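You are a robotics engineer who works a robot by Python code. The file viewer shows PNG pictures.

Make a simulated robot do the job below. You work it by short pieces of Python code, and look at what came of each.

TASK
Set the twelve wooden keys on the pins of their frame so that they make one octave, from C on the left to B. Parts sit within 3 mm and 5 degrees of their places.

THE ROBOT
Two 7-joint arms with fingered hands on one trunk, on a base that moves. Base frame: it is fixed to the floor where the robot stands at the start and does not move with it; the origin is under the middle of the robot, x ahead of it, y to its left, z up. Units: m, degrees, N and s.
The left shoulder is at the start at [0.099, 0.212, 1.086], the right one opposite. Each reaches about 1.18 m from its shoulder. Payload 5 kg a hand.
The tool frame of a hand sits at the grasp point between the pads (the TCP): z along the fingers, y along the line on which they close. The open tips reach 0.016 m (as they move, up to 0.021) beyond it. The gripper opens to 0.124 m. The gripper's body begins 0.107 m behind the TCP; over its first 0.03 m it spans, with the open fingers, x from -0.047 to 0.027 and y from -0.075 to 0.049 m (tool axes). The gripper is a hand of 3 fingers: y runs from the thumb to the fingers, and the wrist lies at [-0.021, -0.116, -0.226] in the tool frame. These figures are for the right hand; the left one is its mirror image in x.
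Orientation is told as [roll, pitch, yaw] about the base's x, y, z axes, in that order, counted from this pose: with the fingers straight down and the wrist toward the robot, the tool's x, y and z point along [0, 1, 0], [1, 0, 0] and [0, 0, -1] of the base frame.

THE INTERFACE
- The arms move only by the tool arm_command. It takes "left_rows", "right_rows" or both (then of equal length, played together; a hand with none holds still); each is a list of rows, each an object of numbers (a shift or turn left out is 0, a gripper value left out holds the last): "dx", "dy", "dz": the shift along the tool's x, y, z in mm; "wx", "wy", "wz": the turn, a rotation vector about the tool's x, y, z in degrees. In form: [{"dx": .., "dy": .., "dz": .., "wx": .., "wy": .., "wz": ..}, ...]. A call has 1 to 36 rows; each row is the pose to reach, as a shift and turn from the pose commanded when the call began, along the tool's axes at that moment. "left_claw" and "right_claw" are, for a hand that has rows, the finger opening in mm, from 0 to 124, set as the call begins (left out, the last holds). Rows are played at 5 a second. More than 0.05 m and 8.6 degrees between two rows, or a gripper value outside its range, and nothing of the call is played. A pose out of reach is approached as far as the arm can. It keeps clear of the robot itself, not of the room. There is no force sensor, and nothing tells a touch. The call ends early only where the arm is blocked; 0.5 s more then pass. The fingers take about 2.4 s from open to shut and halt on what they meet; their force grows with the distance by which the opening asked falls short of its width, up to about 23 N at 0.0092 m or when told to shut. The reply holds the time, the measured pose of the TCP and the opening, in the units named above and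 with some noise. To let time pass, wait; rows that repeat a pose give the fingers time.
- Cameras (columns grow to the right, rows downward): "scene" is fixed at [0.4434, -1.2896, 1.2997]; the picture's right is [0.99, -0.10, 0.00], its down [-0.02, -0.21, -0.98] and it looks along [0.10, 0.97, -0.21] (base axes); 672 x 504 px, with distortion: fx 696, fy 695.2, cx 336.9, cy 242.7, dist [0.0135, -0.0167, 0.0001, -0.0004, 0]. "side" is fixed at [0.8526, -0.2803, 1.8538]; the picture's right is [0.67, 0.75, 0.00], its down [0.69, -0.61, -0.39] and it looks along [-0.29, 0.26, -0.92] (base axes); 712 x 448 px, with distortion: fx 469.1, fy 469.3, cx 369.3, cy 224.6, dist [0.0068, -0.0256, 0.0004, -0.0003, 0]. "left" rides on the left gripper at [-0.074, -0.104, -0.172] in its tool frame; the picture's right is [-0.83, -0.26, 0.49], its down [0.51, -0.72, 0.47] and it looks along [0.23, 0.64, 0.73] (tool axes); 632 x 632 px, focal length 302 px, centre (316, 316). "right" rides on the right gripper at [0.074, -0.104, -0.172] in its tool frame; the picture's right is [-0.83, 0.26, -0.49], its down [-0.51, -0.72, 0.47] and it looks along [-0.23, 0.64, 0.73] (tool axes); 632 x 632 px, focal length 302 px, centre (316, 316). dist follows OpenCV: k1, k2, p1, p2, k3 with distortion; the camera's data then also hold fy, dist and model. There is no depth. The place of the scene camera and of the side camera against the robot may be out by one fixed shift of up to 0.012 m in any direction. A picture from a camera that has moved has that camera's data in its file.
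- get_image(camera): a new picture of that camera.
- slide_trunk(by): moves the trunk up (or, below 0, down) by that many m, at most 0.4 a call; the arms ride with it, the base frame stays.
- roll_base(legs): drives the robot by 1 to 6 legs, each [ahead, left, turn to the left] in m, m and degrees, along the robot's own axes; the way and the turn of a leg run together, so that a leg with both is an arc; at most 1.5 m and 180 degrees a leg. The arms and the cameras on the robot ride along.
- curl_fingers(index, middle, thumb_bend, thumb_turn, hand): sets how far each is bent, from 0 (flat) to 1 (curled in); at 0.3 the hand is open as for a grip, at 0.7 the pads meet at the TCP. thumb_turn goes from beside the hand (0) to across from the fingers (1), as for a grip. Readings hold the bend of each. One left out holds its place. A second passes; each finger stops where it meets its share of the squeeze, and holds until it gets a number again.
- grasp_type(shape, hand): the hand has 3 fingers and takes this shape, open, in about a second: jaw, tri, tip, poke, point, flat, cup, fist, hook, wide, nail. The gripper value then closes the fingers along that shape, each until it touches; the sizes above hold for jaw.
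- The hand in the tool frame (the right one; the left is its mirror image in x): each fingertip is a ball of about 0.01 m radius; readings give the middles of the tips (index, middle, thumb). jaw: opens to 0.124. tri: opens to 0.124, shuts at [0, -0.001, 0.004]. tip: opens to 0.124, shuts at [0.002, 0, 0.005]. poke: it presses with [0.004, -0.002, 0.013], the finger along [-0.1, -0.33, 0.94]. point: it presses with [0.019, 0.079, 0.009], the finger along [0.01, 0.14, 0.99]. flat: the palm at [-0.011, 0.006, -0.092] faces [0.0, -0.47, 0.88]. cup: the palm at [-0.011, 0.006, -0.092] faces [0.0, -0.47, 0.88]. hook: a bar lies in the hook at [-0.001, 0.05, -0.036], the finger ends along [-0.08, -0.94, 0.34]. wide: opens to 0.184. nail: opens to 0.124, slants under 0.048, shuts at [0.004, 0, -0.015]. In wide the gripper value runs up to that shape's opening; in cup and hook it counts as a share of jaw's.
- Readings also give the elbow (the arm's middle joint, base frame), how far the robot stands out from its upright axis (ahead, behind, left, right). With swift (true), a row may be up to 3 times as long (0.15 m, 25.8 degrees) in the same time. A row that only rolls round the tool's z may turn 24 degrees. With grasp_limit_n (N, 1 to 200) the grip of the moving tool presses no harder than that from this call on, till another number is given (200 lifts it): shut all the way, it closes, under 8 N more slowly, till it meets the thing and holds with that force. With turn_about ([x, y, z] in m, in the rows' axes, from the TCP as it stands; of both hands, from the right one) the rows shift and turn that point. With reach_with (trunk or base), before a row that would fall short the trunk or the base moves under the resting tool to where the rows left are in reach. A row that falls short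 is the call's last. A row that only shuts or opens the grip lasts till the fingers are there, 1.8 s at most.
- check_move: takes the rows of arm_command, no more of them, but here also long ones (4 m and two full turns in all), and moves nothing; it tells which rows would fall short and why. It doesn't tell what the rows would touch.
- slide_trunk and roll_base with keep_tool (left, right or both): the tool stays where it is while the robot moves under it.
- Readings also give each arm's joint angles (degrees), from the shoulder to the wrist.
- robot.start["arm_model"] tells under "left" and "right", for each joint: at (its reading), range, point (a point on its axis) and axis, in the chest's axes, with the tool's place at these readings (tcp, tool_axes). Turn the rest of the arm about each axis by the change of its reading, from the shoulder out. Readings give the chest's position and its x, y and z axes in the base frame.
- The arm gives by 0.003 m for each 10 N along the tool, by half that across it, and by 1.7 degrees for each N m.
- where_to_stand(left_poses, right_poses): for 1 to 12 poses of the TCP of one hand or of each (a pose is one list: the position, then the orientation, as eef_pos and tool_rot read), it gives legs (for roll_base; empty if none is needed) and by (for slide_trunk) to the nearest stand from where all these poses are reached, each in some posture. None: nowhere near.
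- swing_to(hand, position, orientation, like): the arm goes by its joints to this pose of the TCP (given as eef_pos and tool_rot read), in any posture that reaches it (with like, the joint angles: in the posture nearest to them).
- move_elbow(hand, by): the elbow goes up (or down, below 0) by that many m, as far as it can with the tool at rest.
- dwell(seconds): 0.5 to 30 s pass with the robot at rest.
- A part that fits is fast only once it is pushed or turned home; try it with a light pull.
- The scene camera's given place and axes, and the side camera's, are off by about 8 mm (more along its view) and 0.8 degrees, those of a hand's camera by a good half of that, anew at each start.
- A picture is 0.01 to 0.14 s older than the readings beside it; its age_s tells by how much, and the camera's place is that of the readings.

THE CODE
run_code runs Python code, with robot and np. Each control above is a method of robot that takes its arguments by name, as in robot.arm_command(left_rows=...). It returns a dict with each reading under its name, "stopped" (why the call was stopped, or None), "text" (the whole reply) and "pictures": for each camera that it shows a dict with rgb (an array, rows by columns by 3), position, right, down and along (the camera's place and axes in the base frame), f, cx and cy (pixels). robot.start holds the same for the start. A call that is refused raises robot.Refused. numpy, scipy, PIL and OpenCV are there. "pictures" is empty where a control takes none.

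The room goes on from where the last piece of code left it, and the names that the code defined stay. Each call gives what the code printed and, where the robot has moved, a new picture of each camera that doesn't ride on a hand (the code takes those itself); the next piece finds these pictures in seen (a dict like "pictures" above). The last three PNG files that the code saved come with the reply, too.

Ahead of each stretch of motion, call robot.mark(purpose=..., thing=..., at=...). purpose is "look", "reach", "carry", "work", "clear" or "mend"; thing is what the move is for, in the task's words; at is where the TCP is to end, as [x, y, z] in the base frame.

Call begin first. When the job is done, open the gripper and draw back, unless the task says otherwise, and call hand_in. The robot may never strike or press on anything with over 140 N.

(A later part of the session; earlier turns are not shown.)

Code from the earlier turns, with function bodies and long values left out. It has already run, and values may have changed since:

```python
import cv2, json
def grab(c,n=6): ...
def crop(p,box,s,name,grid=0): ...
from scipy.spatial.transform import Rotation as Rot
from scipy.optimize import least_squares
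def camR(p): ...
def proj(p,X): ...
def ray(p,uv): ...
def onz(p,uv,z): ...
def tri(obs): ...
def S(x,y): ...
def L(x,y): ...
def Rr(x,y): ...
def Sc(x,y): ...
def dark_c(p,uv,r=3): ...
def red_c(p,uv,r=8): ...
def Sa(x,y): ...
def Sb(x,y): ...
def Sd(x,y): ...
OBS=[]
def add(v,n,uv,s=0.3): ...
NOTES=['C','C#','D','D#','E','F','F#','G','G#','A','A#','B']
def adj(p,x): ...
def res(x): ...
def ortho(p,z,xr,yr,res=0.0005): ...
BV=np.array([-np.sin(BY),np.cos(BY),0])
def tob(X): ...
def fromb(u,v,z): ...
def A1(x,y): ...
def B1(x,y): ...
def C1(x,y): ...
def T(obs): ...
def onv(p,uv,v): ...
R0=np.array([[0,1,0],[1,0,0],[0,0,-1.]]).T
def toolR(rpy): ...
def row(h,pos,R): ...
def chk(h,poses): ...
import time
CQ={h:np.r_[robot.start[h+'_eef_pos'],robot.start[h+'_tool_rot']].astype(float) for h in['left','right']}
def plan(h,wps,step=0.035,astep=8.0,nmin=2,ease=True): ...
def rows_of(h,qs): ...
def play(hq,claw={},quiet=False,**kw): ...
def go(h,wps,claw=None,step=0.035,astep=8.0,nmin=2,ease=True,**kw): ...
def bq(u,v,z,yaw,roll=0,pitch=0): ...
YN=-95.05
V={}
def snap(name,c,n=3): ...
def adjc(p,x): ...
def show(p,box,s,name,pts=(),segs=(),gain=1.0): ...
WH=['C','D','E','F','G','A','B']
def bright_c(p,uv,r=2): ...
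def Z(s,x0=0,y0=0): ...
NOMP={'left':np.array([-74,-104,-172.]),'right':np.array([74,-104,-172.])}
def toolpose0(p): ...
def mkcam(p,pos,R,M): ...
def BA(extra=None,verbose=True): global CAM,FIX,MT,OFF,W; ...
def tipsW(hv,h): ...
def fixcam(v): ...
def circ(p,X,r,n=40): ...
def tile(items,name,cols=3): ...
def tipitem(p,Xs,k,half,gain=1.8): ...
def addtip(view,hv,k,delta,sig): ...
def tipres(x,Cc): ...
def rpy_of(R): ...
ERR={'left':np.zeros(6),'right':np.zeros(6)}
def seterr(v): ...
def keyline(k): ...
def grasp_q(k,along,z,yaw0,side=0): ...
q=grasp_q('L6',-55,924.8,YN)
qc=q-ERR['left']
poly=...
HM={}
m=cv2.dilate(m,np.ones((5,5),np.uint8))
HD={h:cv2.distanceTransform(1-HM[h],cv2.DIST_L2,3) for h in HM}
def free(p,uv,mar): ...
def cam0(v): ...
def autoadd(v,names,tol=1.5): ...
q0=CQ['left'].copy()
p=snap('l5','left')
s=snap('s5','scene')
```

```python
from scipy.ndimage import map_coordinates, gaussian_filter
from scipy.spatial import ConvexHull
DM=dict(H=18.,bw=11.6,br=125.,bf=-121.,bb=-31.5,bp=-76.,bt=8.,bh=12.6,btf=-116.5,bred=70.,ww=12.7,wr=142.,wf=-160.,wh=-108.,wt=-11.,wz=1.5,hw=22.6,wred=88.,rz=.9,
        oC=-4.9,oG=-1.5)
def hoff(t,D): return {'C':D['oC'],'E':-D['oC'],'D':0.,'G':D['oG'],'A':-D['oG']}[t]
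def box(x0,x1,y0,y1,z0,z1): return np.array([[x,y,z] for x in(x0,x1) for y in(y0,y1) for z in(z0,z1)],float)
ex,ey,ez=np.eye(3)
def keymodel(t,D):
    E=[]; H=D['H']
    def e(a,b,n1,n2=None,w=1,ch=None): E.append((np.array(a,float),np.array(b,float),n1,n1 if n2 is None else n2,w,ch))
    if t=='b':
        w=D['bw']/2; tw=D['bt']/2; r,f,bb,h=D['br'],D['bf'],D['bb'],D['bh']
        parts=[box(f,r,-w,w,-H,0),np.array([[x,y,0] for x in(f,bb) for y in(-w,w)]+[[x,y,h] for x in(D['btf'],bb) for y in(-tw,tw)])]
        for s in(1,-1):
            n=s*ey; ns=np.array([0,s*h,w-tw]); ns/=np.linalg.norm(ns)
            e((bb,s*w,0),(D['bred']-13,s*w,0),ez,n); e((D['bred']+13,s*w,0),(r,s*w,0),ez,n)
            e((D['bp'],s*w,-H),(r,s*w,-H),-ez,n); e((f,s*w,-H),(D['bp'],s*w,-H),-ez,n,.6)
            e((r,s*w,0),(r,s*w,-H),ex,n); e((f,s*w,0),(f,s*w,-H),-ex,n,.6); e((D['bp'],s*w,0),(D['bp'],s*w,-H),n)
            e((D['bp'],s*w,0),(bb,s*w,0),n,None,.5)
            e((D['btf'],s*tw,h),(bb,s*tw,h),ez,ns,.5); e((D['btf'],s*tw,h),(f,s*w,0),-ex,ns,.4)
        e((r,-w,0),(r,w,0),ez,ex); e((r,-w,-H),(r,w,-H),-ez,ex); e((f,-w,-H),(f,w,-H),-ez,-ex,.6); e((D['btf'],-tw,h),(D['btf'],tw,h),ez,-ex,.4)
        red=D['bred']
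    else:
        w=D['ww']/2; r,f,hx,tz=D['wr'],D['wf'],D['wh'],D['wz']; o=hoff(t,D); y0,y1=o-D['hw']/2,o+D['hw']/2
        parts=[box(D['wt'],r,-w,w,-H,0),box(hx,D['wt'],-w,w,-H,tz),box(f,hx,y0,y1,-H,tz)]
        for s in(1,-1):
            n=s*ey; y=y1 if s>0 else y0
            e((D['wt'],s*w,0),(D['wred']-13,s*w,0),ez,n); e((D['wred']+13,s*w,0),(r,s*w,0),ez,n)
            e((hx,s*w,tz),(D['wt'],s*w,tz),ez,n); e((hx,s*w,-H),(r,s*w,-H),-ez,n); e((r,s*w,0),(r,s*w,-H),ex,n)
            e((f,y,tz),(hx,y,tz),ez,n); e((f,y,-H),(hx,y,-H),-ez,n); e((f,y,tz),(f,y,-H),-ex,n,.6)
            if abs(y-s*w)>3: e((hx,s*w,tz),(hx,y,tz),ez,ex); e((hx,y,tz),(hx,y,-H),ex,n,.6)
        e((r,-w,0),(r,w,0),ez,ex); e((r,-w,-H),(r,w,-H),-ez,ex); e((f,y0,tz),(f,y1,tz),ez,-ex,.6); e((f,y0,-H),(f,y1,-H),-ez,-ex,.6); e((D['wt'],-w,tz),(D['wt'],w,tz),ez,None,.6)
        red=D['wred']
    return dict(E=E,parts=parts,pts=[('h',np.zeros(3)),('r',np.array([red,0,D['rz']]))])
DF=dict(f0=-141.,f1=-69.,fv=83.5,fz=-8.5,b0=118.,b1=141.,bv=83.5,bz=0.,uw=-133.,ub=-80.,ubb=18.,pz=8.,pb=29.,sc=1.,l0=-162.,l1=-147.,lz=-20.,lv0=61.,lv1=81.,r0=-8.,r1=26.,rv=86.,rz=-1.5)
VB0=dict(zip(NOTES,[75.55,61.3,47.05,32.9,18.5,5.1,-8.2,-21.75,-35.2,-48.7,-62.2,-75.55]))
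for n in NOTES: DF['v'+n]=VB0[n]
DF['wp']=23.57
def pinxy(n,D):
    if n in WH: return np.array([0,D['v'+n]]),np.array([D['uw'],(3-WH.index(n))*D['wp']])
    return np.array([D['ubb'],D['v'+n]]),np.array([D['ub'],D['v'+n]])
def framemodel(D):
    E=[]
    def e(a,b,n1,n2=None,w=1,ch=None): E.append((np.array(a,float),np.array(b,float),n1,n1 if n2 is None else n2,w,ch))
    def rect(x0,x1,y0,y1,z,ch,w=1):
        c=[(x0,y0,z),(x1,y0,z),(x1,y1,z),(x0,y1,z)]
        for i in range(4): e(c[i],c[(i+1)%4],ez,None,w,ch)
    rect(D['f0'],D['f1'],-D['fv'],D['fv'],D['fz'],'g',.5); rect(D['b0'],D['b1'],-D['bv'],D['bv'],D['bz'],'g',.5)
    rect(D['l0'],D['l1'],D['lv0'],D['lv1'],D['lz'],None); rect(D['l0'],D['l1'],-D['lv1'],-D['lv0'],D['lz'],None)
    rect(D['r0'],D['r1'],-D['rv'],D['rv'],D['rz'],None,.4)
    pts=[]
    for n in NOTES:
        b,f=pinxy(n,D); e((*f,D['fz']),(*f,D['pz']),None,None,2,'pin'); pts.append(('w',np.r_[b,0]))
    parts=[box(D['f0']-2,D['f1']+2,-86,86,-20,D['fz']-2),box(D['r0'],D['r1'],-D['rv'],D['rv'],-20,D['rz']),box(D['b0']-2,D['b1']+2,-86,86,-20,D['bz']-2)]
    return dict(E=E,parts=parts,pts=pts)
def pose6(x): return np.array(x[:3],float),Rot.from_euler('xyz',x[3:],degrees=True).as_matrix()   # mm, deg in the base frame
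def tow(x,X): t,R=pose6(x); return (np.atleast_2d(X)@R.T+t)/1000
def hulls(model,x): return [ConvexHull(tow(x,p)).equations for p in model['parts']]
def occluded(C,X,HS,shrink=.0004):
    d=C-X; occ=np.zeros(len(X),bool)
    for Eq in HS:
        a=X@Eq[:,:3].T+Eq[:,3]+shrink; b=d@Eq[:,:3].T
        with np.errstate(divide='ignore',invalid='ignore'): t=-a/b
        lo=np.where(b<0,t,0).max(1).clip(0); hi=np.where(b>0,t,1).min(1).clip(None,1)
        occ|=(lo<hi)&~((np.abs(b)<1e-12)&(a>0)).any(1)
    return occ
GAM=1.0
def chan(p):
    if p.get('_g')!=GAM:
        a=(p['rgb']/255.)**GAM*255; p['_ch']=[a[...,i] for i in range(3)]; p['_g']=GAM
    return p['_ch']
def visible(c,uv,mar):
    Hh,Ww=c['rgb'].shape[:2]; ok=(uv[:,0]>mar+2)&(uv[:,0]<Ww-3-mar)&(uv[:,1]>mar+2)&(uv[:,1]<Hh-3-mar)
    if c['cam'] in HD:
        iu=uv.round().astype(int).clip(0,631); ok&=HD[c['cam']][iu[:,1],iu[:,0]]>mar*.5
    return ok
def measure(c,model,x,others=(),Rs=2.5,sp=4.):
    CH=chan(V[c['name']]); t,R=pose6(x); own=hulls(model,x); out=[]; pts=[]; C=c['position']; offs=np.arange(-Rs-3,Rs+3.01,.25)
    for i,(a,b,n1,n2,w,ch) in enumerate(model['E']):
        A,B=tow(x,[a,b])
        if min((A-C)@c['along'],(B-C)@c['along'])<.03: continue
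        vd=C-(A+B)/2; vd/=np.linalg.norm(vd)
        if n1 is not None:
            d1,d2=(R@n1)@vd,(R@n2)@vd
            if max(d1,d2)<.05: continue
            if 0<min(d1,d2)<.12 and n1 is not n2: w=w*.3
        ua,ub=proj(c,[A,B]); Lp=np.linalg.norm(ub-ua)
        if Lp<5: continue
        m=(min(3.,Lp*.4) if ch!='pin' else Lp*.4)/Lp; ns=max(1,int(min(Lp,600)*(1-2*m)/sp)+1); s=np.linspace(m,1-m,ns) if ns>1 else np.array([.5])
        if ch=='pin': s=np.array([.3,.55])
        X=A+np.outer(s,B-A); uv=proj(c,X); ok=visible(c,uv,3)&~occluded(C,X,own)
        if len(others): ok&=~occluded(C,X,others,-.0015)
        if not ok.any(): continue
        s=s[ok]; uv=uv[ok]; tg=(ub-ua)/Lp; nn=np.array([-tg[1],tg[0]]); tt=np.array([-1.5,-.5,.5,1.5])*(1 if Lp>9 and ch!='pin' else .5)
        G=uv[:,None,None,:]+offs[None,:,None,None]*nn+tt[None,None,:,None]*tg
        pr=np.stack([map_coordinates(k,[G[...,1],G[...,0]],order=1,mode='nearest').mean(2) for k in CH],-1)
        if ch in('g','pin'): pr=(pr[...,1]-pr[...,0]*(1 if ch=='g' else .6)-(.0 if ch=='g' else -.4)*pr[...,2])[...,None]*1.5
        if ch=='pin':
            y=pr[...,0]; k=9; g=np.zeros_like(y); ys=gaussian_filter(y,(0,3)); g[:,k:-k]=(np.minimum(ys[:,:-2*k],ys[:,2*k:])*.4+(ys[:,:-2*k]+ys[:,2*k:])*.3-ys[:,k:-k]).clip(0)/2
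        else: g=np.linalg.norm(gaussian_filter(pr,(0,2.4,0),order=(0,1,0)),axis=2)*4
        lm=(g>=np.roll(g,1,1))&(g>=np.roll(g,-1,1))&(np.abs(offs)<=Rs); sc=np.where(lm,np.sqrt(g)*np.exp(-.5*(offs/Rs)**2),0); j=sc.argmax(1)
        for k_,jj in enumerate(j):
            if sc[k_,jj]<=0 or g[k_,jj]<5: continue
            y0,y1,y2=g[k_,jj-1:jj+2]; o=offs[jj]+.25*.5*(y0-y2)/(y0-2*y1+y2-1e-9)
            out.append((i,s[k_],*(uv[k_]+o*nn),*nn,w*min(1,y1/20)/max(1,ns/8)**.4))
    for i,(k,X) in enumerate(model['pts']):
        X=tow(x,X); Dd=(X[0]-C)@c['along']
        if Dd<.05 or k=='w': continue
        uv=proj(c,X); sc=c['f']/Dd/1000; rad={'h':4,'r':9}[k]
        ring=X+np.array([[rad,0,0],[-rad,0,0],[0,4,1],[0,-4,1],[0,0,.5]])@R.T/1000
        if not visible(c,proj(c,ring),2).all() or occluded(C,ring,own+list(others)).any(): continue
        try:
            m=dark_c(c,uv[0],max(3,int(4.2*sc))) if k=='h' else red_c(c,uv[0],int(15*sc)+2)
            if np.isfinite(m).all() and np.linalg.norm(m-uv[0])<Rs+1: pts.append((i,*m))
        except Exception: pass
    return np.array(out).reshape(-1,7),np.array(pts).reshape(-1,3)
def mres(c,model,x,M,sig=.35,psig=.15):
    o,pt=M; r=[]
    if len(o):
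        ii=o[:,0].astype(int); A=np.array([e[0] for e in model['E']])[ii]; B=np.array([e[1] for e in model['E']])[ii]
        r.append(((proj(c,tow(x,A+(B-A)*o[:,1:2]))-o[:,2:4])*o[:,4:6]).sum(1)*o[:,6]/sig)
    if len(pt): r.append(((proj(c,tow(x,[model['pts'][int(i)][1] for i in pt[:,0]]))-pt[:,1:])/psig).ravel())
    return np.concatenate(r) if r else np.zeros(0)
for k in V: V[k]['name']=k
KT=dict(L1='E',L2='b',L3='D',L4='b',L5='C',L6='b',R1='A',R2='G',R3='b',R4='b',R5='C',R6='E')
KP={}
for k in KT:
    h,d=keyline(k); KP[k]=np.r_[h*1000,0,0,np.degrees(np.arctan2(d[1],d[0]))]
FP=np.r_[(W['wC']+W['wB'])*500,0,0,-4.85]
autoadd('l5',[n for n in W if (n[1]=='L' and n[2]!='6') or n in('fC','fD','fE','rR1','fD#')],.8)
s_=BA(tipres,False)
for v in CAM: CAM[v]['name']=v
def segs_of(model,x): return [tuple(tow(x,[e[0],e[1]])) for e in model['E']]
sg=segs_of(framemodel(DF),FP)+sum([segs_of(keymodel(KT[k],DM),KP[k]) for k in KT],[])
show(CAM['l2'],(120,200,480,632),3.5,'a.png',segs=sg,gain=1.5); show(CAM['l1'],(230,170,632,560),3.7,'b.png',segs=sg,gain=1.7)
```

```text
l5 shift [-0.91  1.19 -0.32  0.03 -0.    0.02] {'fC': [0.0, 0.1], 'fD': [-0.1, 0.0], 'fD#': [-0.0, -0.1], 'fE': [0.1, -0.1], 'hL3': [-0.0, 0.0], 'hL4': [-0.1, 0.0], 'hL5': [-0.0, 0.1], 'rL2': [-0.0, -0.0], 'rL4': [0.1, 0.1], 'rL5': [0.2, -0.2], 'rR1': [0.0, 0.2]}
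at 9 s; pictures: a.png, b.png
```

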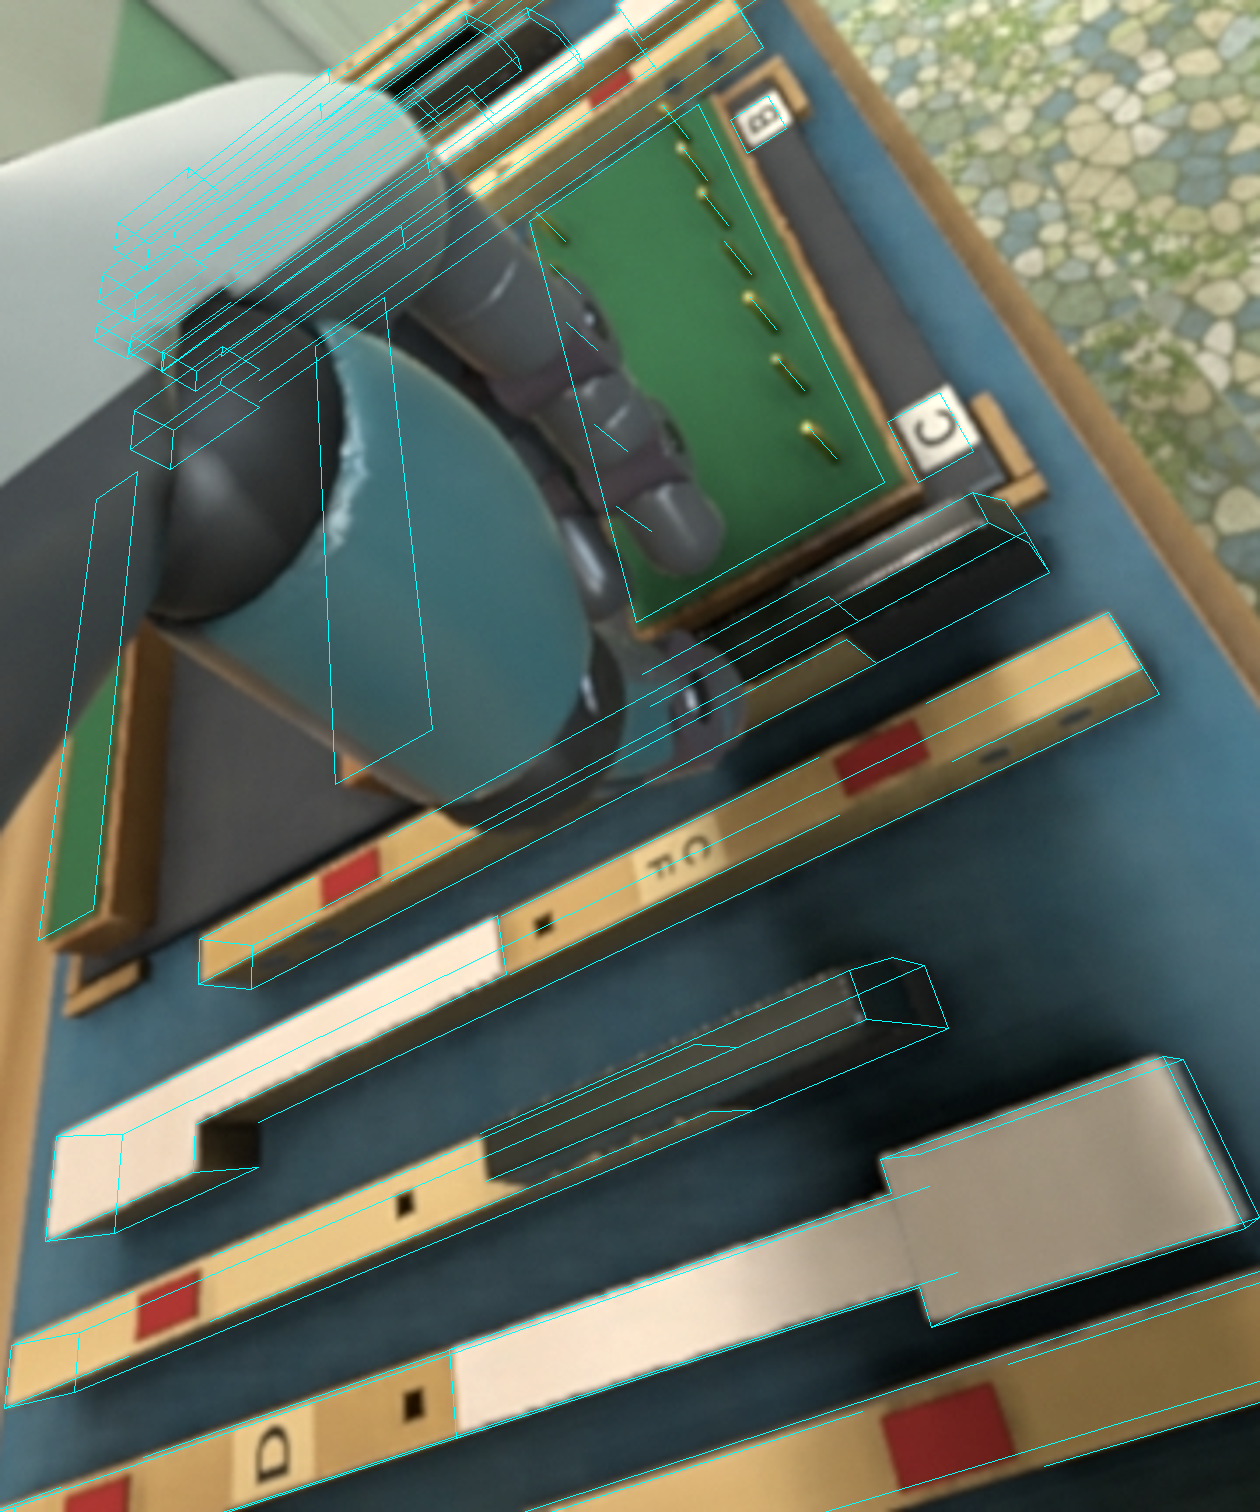

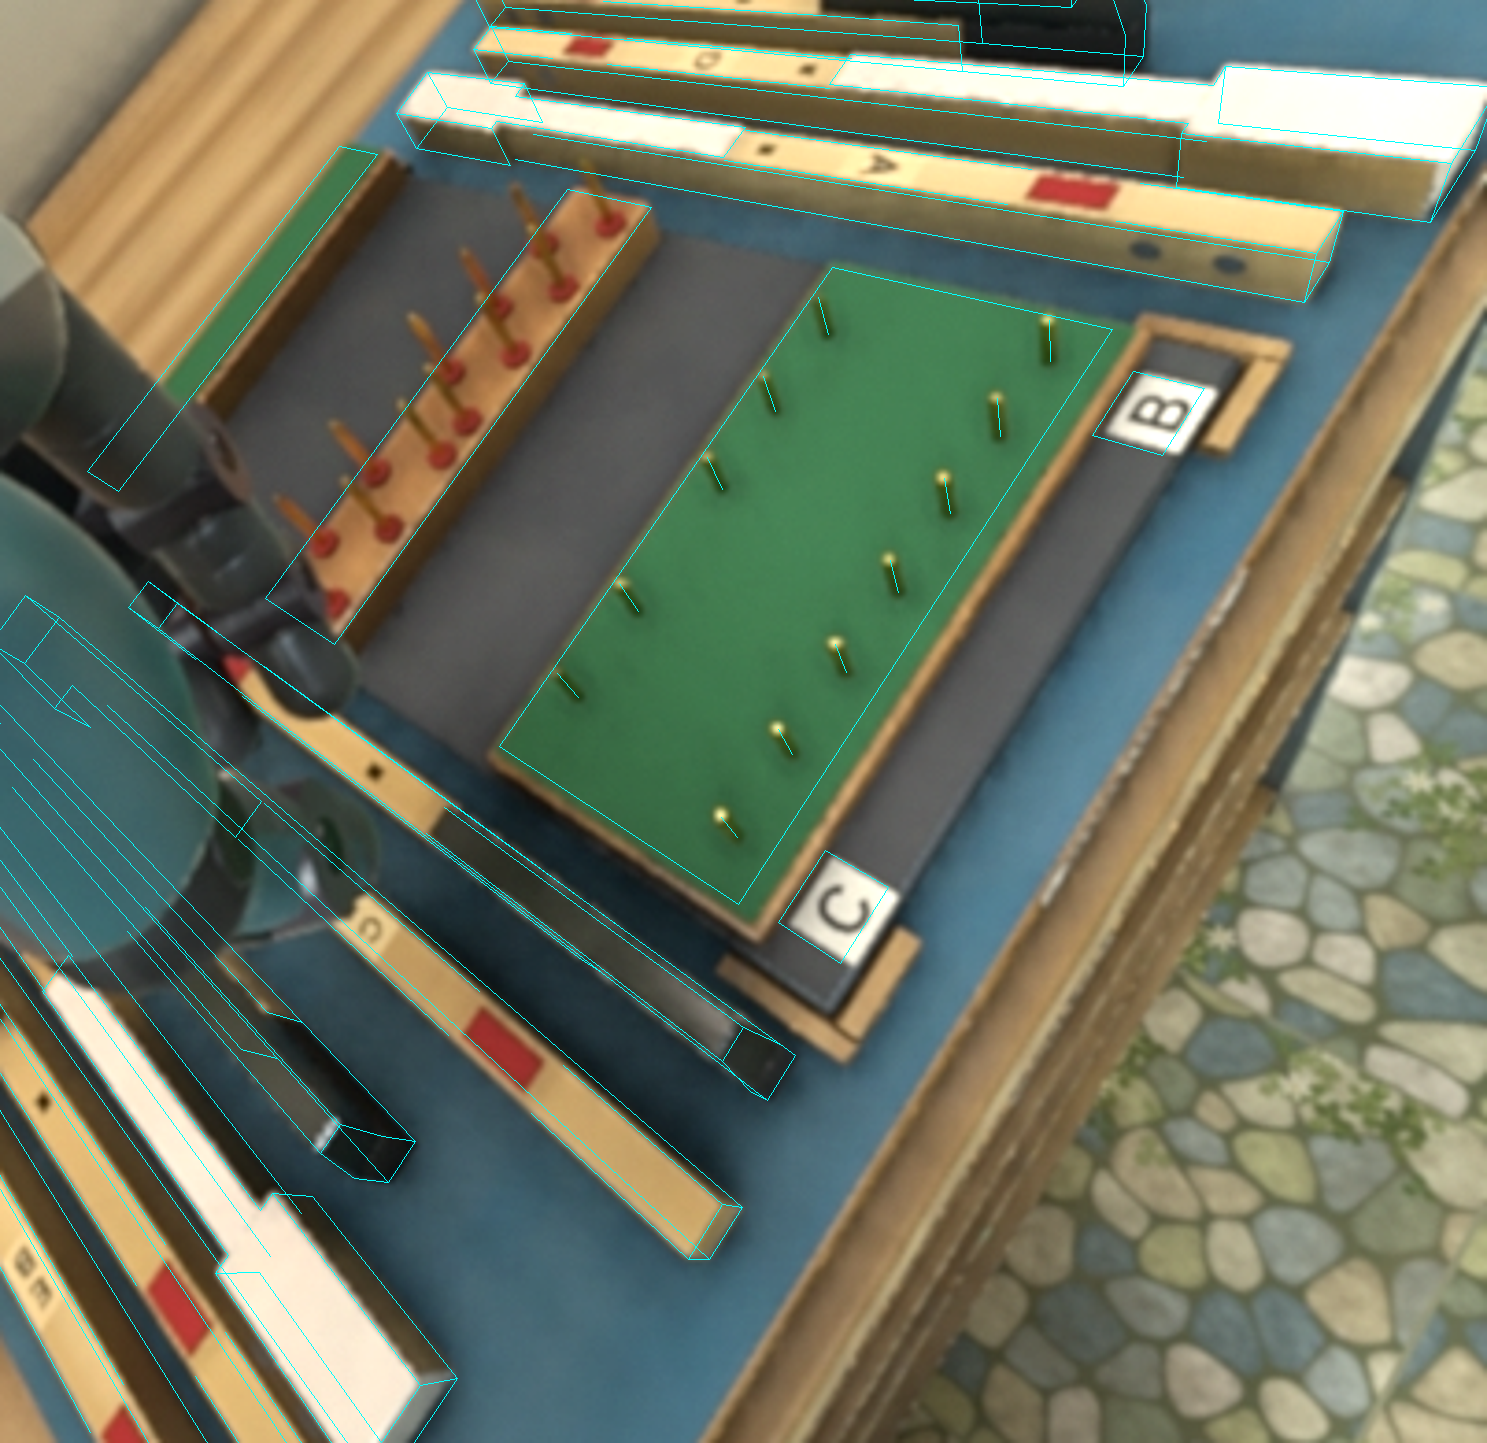

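```python
DF.update(f0=-146.,l0=-165.,l1=-149.,r1=25.,fv=84.); DM.update(wC=12.8,wD=14.,wG=12.8)
_km=keymodel
def keymodel(t,D):
    D=dict(D)
    if t!='b': D['ww']=D[{'C':'wC','E':'wC','D':'wD','G':'wG','A':'wG'}[t]]
    return _km(t,D)
GV=['left','right','l1','l2','l3','l5','side']
def gfit(Rs):
    global FP
    keys=list(KT); mk=[k for k in DM if k not in('ww',)]; fk=[k for k in DF if k not in('sc','pb','pz')]
    HSs={k:hulls(keymodel(KT[k],DM),KP[k]) for k in keys}; HSs['F']=hulls(framemodel(DF),FP); MS={}
    for v in GV:
        c=CAM[v]
        for k in keys+['F']:
            if v=='l5' and k=='L6': continue
            if v=='left' and k=='L1': continue
            oth=sum([HSs[j] for j in HSs if j!=k and not(v=='l5' and j=='L6')],[])
            if v=='l5': oth=oth+hulls(keymodel('b',DM),KP['L6']+np.r_[(c['tp']-CAM['l3']['tp'])*1000,0,0,0])
            M=measure(c,*( (framemodel(DF),FP) if k=='F' else (keymodel(KT[k],DM),KP[k])),oth,Rs if v!='side' else min(Rs,1.5),sp=6)
            if len(M[0])+len(M[1]): MS[v,k]=M
    wo=[o for o in OBS if o[1][0] in'wt' and o[0] in GV+['scene']]
    x0=np.r_[[DM[k] for k in mk],[DF[k] for k in fk],np.ravel([KP[k][[0,1,5]] for k in keys]),KP['L1'][2],FP[[0,1,2,5]],np.zeros(6*len(GV))]
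    def unpack(x):
        i=len(mk); dm=dict(DM,**dict(zip(mk,x[:i]))); df=dict(DF,**dict(zip(fk,x[i:i+len(fk)]))); i+=len(fk)
        kp={k:np.r_[x[i+3*j:i+3*j+2],x[i+36],0,0,x[i+3*j+2]] for j,k in enumerate(keys)}; i+=37
        fp=np.r_[x[i:i+3],0,0,x[i+3]]; i+=4
        return dm,df,kp,fp,{v:adjc(CAM[v],x[i+6*j:i+6*j+6]) for j,v in enumerate(GV)}
    def res(x):
        dm,df,kp,fp,cs=unpack(x); md={t:keymodel(t,dm) for t in 'bCEDGA'}; fm=framemodel(df); r=[]
        for (v,k),M in MS.items(): r.append(mres(cs[v],*((fm,fp) if k=='F' else (md[KT[k]],kp[k])),M)*(1 if v[0]=='l' and v!='left' else .5))
        for v,n,uv,s in wo:
            if n[0]=='w': r.append((proj(cs.get(v,CAM[v]),tow(fp,np.r_[pinxy(n[1:],df)[0],0]))[0]-uv)/(s*.5))
        n=len(mk)+len(fk); r.append((x[:n]-x0[:n])/2); r.append(x[-6*len(GV):]/np.tile([.3]*3+[.05]*3,len(GV)))
        return np.concatenate(r)
    s=least_squares(res,x0,loss='cauchy',max_nfev=8); dm,df,kp,fp,cs=unpack(s.x)
    DM.update(dm); DF.update(df); KP.update(kp); FP=fp; print('n',len(s.fun),'med',np.median(np.abs(s.fun)),'cost',s.cost); return s,cs,MS
t=time.time(); g_=gfit(3); g_=gfit(1.5); print(time.time()-t)
print({k:round(float(v),2) for k,v in DM.items()}); print({k:round(float(v),2) for k,v in DF.items()}); print(FP,KP['L1']); print(g_[0].x[-42:].reshape(-1,6).round(2))
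```

```text
n 5739 med 0.2662261107495837 cost 932.2239131476651
n 5436 med 0.2291949000559477 cost 495.7785824970455
105.7161078453064
{'H': 18.15, 'bw': 12.26, 'br': 124.21, 'bf': -121.26, 'bb': -31.5, 'bp': -76.27, 'bt': 8.61, 'bh': 13.29, 'btf': -116.27, 'bred': 70.07, 'ww': 12.7, 'wr': 142.01, 'wf': -159.51, 'wh': -107.64, 'wt': -11.84, 'wz': 1.5, 'hw': 22.86, 'wred': 88.02, 'rz': 0.74, 'oC': -5.04, 'oG': -1.54, 'wC': 12.97, 'wD': 12.63, 'wG': 13.56}
{'f0': -145.52, 'f1': -68.95, 'fv': 84.7, 'fz': -8.58, 'b0': 117.64, 'b1': 140.86, 'bv': 83.71, 'bz': -0.61, 'uw': -132.68, 'ub': -79.75, 'ubb': 17.94, 'pz': 8.0, 'pb': 29.0, 'sc': 1.0, 'l0': -165.14, 'l1': -149.46, 'lz': -19.16, 'lv0': 61.31, 'lv1': 80.43, 'r0': -7.72, 'r1': 24.79, 'rv': 86.16, 'rz': -1.54, 'vC': 75.52, 'vC#': 61.24, 'vD': 46.99, 'vD#': 32.99, 'vE': 18.51, 'vF': 5.1, 'vF#': -8.28, 'vG': -21.77, 'vG#': -35.25, 'vA': -48.67, 'vA#': -62.21, 'vB': -75.51, 'wp': 23.63}
[622.6513 -54.5097 919.546    0.       0.      -4.78  ] [636.0422 213.4036 911.5732   0.       0.     175.1193]
[[ 0.01 -0.02 -0.01 -0.01 -0.    0.02]
 [-0.01 -0.   -0.01 -0.04  0.02  0.02]
 [ 0.28 -0.09  0.06  0.01  0.04 -0.03]
 [ 0.15  0.25 -0.32 -0.08  0.04  0.02]
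 [ 0.07  0.18 -0.18 -0.05  0.03  0.04]
 [-0.03  0.08 -0.14 -0.02  0.02  0.05]
 [ 0.01  0.    0.06  0.01 -0.01  0.02]]
at 9 s; pictures: none, as the robot has not moved
```

```python
FM=framemodel(DF); KM={t:keymodel(t,DM) for t in 'bCEDGA'}; FH=hulls(FM,FP)
for v in GV: CAM[v]=g_[1][v]
HELD={'left':None,'right':None}; REL={}
def x6(t,R): return np.r_[t,Rot.from_matrix(R).as_euler('xyz',degrees=True)]
def rel_of(c,x): t,R=pose6(x); return c['tR'].T@(t-c['tp']*1000),c['tR'].T@R
def abs_of(tp,tR,rel): return x6(tp*1000+tR@rel[0],tR@rel[1])
def dpose(x,d):
    t,R=pose6(x); return x6(t+R@d[:3],R@Rot.from_rotvec(np.radians(d[3:])).as_matrix())
def inframe(x):
    t,R=pose6(x); tf,Rf=pose6(FP); return x6(Rf.T@(t-tf),Rf.T@R)
def fromframe(x):
    t,R=pose6(x); tf,Rf=pose6(FP); return x6(tf+Rf@t,Rf@R)
def locate(v,skip=(),verbose=True):
    c0=cam0(v); h=c0['cam']; x=np.zeros(6); held=HELD[h]
    mk=lambda x: mkcam(V[v],c0['tp']+x[:3]/1000,Rot.from_rotvec(np.radians(x[3:])).as_matrix()@c0['tR'],MT[h])
    objs={k:(KM[KT[k]],KP[k]) for k in KT if k!=held and k not in skip}; HSs={k:hulls(*o) for k,o in objs.items()}; objs['F']=(FM,FP); HSs['F']=FH
    for k in skip:
        if k!=held: HSs[k]=hulls(KM[KT[k]],KP[k])
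    if held: HSs['H']=hulls(KM[KT[held]],abs_of(c0['tp'],c0['tR'],REL[h]))
    for Rs in(3,1.5):
        c=mk(x); MS={k:measure(c,*o,sum([HSs[j] for j in HSs if j!=k],[]),Rs,sp=6) for k,o in objs.items()}
        f=lambda x: np.concatenate([mres(cc,*objs[k],M)*(1 if k=='F' else .5) for cc in[mk(x)] for k,M in MS.items()]+[x[:3]/.7,x[3:]/.03])
        s=least_squares(f,x,loss='cauchy'); x=s.x
    CAM[v]=mk(x); CAM[v]['MS']=MS
    if verbose: print(v,'shift',x.round(2),'n',len(s.fun),'nF',len(MS['F'][0]),'med',np.median(np.abs(s.fun)).round(2),end=' '); seterr(v)
    return CAM[v]
def handhulls(c):
    sx=1 if c['cam']=='left' else -1
    return [ConvexHull(c['tp']+(b*[sx,1,1])@c['tR'].T/1000).equations for b in[box(-20,28,3,60,-110,17),box(-14,14,-50,-3,-110,17),box(-45,45,-150,70,-300,-90)]]
def scenecam(v):
    c=adj(V[v],FIX[V[v]['cam']]); return adjc(c,SCX[V[v]['cam']])
SCX={'scene':np.zeros(6),'side':np.zeros(6)}
def fitkey(k,x0,views,prior=(2,2,2,3,2,2),extraH=(),Rss=(4,2.5,1.5),verbose=True):
    md=KM[KT[k]]; oth=sum([hulls(KM[KT[j]],KP[j]) for j in KT if j!=k],[])+FH; d=np.zeros(6); prior=np.array(prior,float)
    for Rs in Rss:
        MS=[measure(c,md,dpose(x0,d),oth+(list(extraH) if c['cam'] not in HD else []),Rs if c['cam'] in HD else max(1.2,Rs/2),sp=4) for c in views]
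        f=lambda d: np.concatenate([mres(c,md,dpose(x0,d),M) for c,M in zip(views,MS)]+[d/prior])
        s=least_squares(f,d,loss='cauchy'); d=s.x
    sd=np.sqrt(np.diag(np.linalg.inv(s.jac.T@s.jac)))
    if verbose: print(k,'d',d.round(2),'sd',sd.round(2),'n',[(len(M[0]),len(M[1])) for M in MS],'med',np.median(np.abs(s.fun)).round(2))
    fitkey.MS=MS
    return dpose(x0,d)
# scene camera against the fitted model
def calfix(v):
    cam=V[v]['cam']; objs={k:(KM[KT[k]],KP[k]) for k in KT}; objs['F']=(FM,FP); HSs={k:hulls(*o) for k,o in objs.items()}; c0=adj(V[v],FIX[cam]); x=SCX[cam]
    for Rs in(1.5,1.2):
        MS={k:measure(adjc(c0,x),*o,sum([HSs[j] for j in HSs if j!=k],[]),Rs) for k,o in objs.items()}
        s=least_squares(lambda x: np.concatenate([mres(adjc(c0,x),*objs[k],M) for k,M in MS.items()]+[x[:3]/.5,x[3:]/.05]),x,loss='cauchy'); x=s.x
    SCX[cam]=x; print(cam,x.round(2),np.median(np.abs(s.fun)))
calfix('scene'); calfix('side')
c3=locate('l3'); c4=locate('l4',skip=['L6'])
xa=fitkey('L6',KP['L6'],[c3]); xb=fitkey('L6',KP['L6'],[c4])
HELD['left']='L6'; REL['left']=rel_of(c4,xb)
c5=locate('l5'); g=abs_of(c5['tp'],c5['tR'],REL['left'])
xc=fitkey('L6',g,[c5],Rss=(7,4,2.5,1.5)); xd=fitkey('L6',xc,[c5,scenecam('s5')],extraH=handhulls(c5))
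print(inframe(g).round(2),inframe(xc).round(2),inframe(xd).round(2))
show(c5,(130,280,480,560),4,'a.png',segs=segs_of(KM['b'],xd)+segs_of(FM,FP),pts=[m[2:4] for m in fitkey.MS[0][0]],gain=1.6)
show(scenecam('s5'),(270,220,440,320),8,'b.png',segs=segs_of(KM['b'],xd),pts=[m[2:4] for m in fitkey.MS[1][0]],gain=1.6)
show(CAM['l2'],(100,440,520,632),3.5,'c.png',segs=sum([segs_of(KM[KT[k]],KP[k]) for k in['L5','L4','L3']],[]),gain=1.4)
```

```text
scene [-0.29 -0.06 -0.1   0.   -0.01  0.11] 0.3938542630515426
side [-0.17  0.09  0.69  0.   -0.02  0.02] 0.22588693354681844
l3 shift [-0.21  0.28  0.22 -0.07  0.01  0.03] n 766 nF 68 med 0.14 ERR [ 1.45 -1.2   0.31] [0.01 0.05 0.21]
l4 shift [-0.23  0.08 -0.86 -0.09  0.02 -0.01] n 699 nF 68 med 0.14 ERR [ 1.6  -1.32 -0.23] [0.06 0.02 0.25]
L6 d [-0.58  0.86  1.67 -1.06  0.49 -0.3 ] sd [0.49 0.57 1.   0.56 0.36 0.2 ] n [(110, 1)] med 0.19
L6 d [-0.47  1.02  1.73  0.75  0.41 -0.5 ] sd [0.49 0.57 1.   0.58 0.36 0.22] n [(112, 1)] med 0.18
l5 shift [-0.63  1.09 -0.05 -0.    0.04  0.03] n 786 nF 90 med 0.16 ERR [ 1.21 -0.27 -0.28] [ 0.03 -0.22  0.04]
L6 d [ 0.55 -3.19 -2.9   3.25  0.87 -2.15] sd [0.19 0.27 0.45 0.52 0.22 0.13] n [(115, 1)] med 0.24
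L6 d [ 0.07 -0.13 -0.2   0.16 -0.07  0.04] sd [0.13 0.13 0.17 0.48 0.11 0.08] n [(115, 1), (52, 1)] med 0.26
[ -4.19 107.21  59.45   0.17   0.16  -0.86] [ -3.7  104.03  56.54   3.39   1.1   -2.98] [ -3.64 103.91  56.33   3.55   1.03  -2.94]
at 9 s; pictures: a.png, b.png, c.png
```

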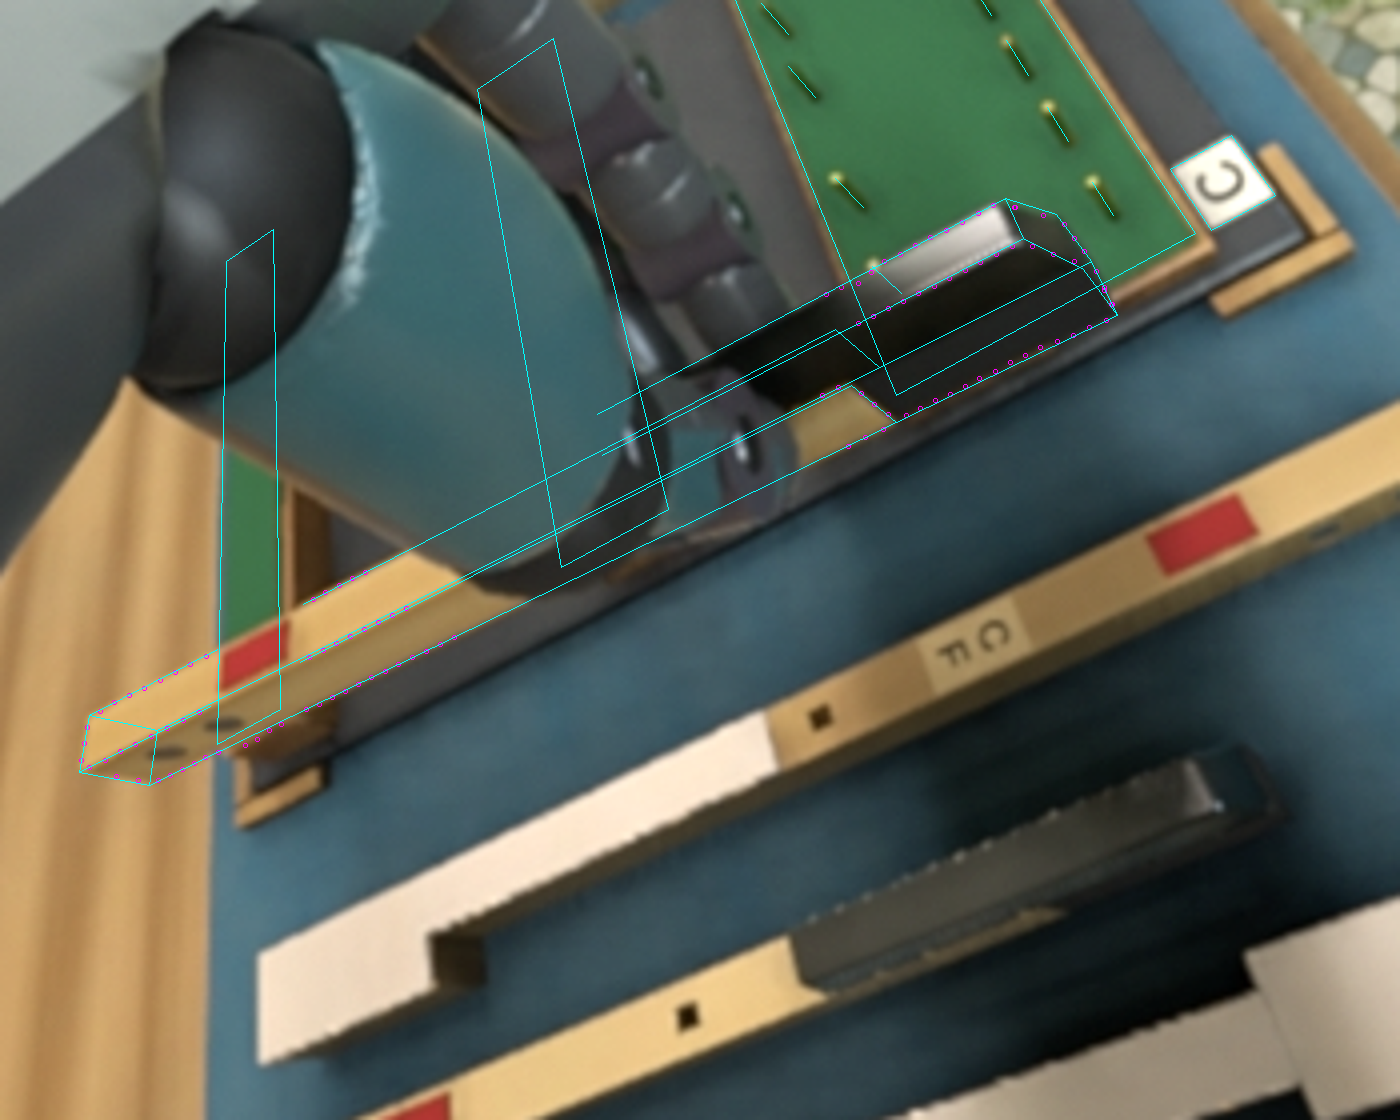

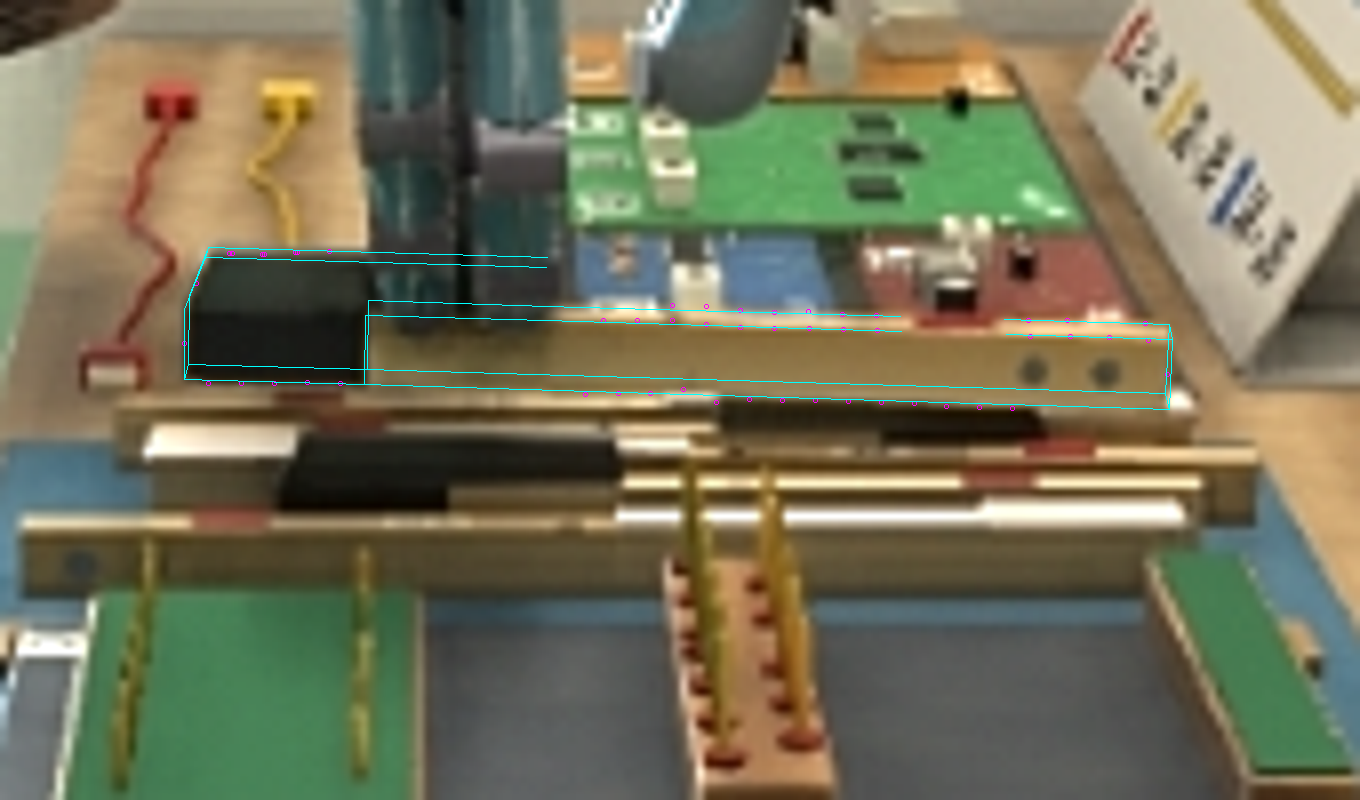

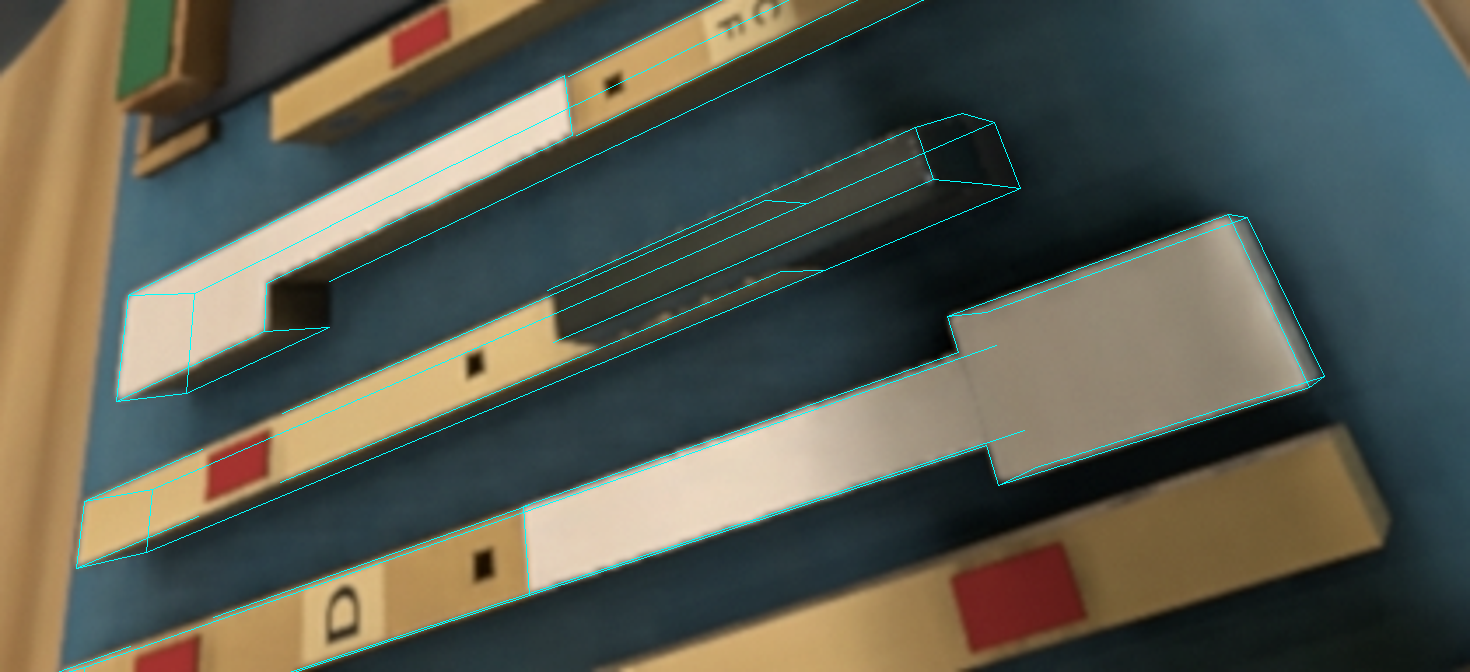

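```python
DM.update(bh=12.7,bt=8.3); KM['b']=keymodel('b',DM)
KM['b']['E']=[e if max(e[0][2],e[1][2])<1 else e[:4]+(e[4]*.5,)+e[5:] for e in KM['b']['E']]
def armhulls(c,p):
    h=c['cam']; el=np.array(p['rd'][h+'_elbow']); sx=-1 if h=='left' else 1
    wr=c['tp']+c['tR']@np.array([-.021*sx,-.116,-.226]); b=box(-.07,.07,-.07,.07,-.07,.07)
    return handhulls(c)+[ConvexHull(np.r_[wr+b,el+b]).equations,ConvexHull(np.r_[c['position']+b*.4,wr+b]).equations]
def look(tag,h,fixed=('scene','side'),Rss=(5,2.5,1.5),verbose=True):
    snap(tag,h,2)['name']=tag
    for f in fixed: snap(tag+f,f,3)['name']=tag+f
    return relook(tag,h,fixed,Rss,verbose)
def relook(tag,h,fixed=('scene','side'),Rss=(5,2.5,1.5),verbose=True):
    c=locate(tag); k=HELD[h]
    if not k: return c
    g=abs_of(c['tp'],c['tR'],REL[h]); xh=fitkey(k,g,[c],prior=(1,1,1,3,2,2),Rss=Rss,verbose=False)
    x=fitkey(k,xh,[c]+[scenecam(tag+f) for f in fixed],extraH=armhulls(c,V[tag]),Rss=(2.5,1.5),verbose=verbose)
    t0,R0_=pose6(g); t1,R1=pose6(x); print('  moved in hand',x6(R0_.T@(t1-t0),R0_.T@R1).round(2),' hand-only',inframe(xh).round(2))
    REL[h]=rel_of(c,x); KP[k]=x; print('  key in frame',inframe(x).round(2)); return c
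def report(k,note):
    x=inframe(KP[k]); t,R=pose6(x); b,f=pinxy(note,DF); H=DM['H']
    hb=t+R@[0,0,-H]; fb=t+R@[f[0]-b[0],f[1]-b[1],-H]; rb=t+R@[140-b[0],0,-H]
    print('  %s: hole bottom off'%note,(hb-np.r_[b,0]).round(2),'front off',(fb-np.r_[f,0]).round(2),'rear off',(rb-[140,b[1],0]).round(2),'rpy',x[3:].round(2))
def keytarget(note,height,pitch=0,du=0,dv=0,yaw=0,roll=0):
    b,f=pinxy(note,DF); R=Rot.from_euler('xyz',[roll,pitch,yaw],degrees=True).as_matrix()
    return fromframe(x6(np.r_[b+[du,dv],height]+R@[0,0,DM['H']],R))
def cmd_for(h,x):
    t,R=pose6(x); tR=R@REL[h][1].T; tp=(t-tR@REL[h][0])/1000; return np.r_[tp,rpy_of(tR)]-ERR[h]
def view(tag,k,boxh=(110,250,500,560)):
    c=CAM[tag]; sg=segs_of(KM[KT[k]],KP[k]) if k else []
    show(c,boxh,3.6,'a.png',segs=sg,gain=1.5); show(scenecam(tag+'scene'),(265,235,445,335),8,'b.png',gain=1.6)
xd=fitkey('L6',xd,[c5,scenecam('s5')],extraH=handhulls(c5)); REL['left']=rel_of(c5,xd); seterr('l5')
qa=cmd_for('left',keytarget('C#',41)); qb=cmd_for('left',keytarget('C#',33)); print(CQ['left'],qa,qb)
r=go('left',[qa,qb],step=.014,quiet=True)
look('l6','left'); report('L6','C#'); view('l6','L6')
```

```text
L6 d [ 0.02 -0.09  0.08  0.63  0.05  0.06] sd [0.13 0.14 0.18 0.54 0.12 0.09] n [(116, 1), (51, 1)] med 0.23
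ERR [ 1.21 -0.27 -0.28] [ 0.03 -0.22  0.04]
[  0.5718   0.0566   0.9898  -0.0006  -0.1285 -95.2563] [  0.5893   0.0106   0.9914   0.8972  -4.3488 -92.3749] [  0.5893   0.0106   0.9834   0.8972  -4.3488 -92.3749]
left t 10.9 rows 6 stopped None err mm [2.7 0.5 0.4] deg [ 0.2  -0.15  0.17] open 0.0034
l6 shift [-0.04 -0.35  0.32  0.05  0.01 -0.01] n 680 nF 123 med 0.17 ERR [ 1.97 -0.82  1.05] [ 0.22 -0.08  0.12]
L6 d [ 0.15 -0.18 -0.4  -0.09 -0.26  0.14] sd [0.13 0.12 0.17 0.49 0.12 0.08] n [(112, 1), (64, 0), (45, 2)] med 0.35
  moved in hand [-0.67  0.02 -1.88 -0.96  1.82 -0.44]  hand-only [17.99 61.07 51.19 -0.73  1.89 -0.48]
  key in frame [18.12 60.89 50.78 -0.81  1.63 -0.34]
  C#: hole bottom off [-0.34 -0.6  32.64] front off [-0.3  -0.02 35.42] rear off [-0.39 -1.32 29.17] rpy [-0.81  1.63 -0.34]
at 11 s; pictures: scene, side, a.png, b.png
```

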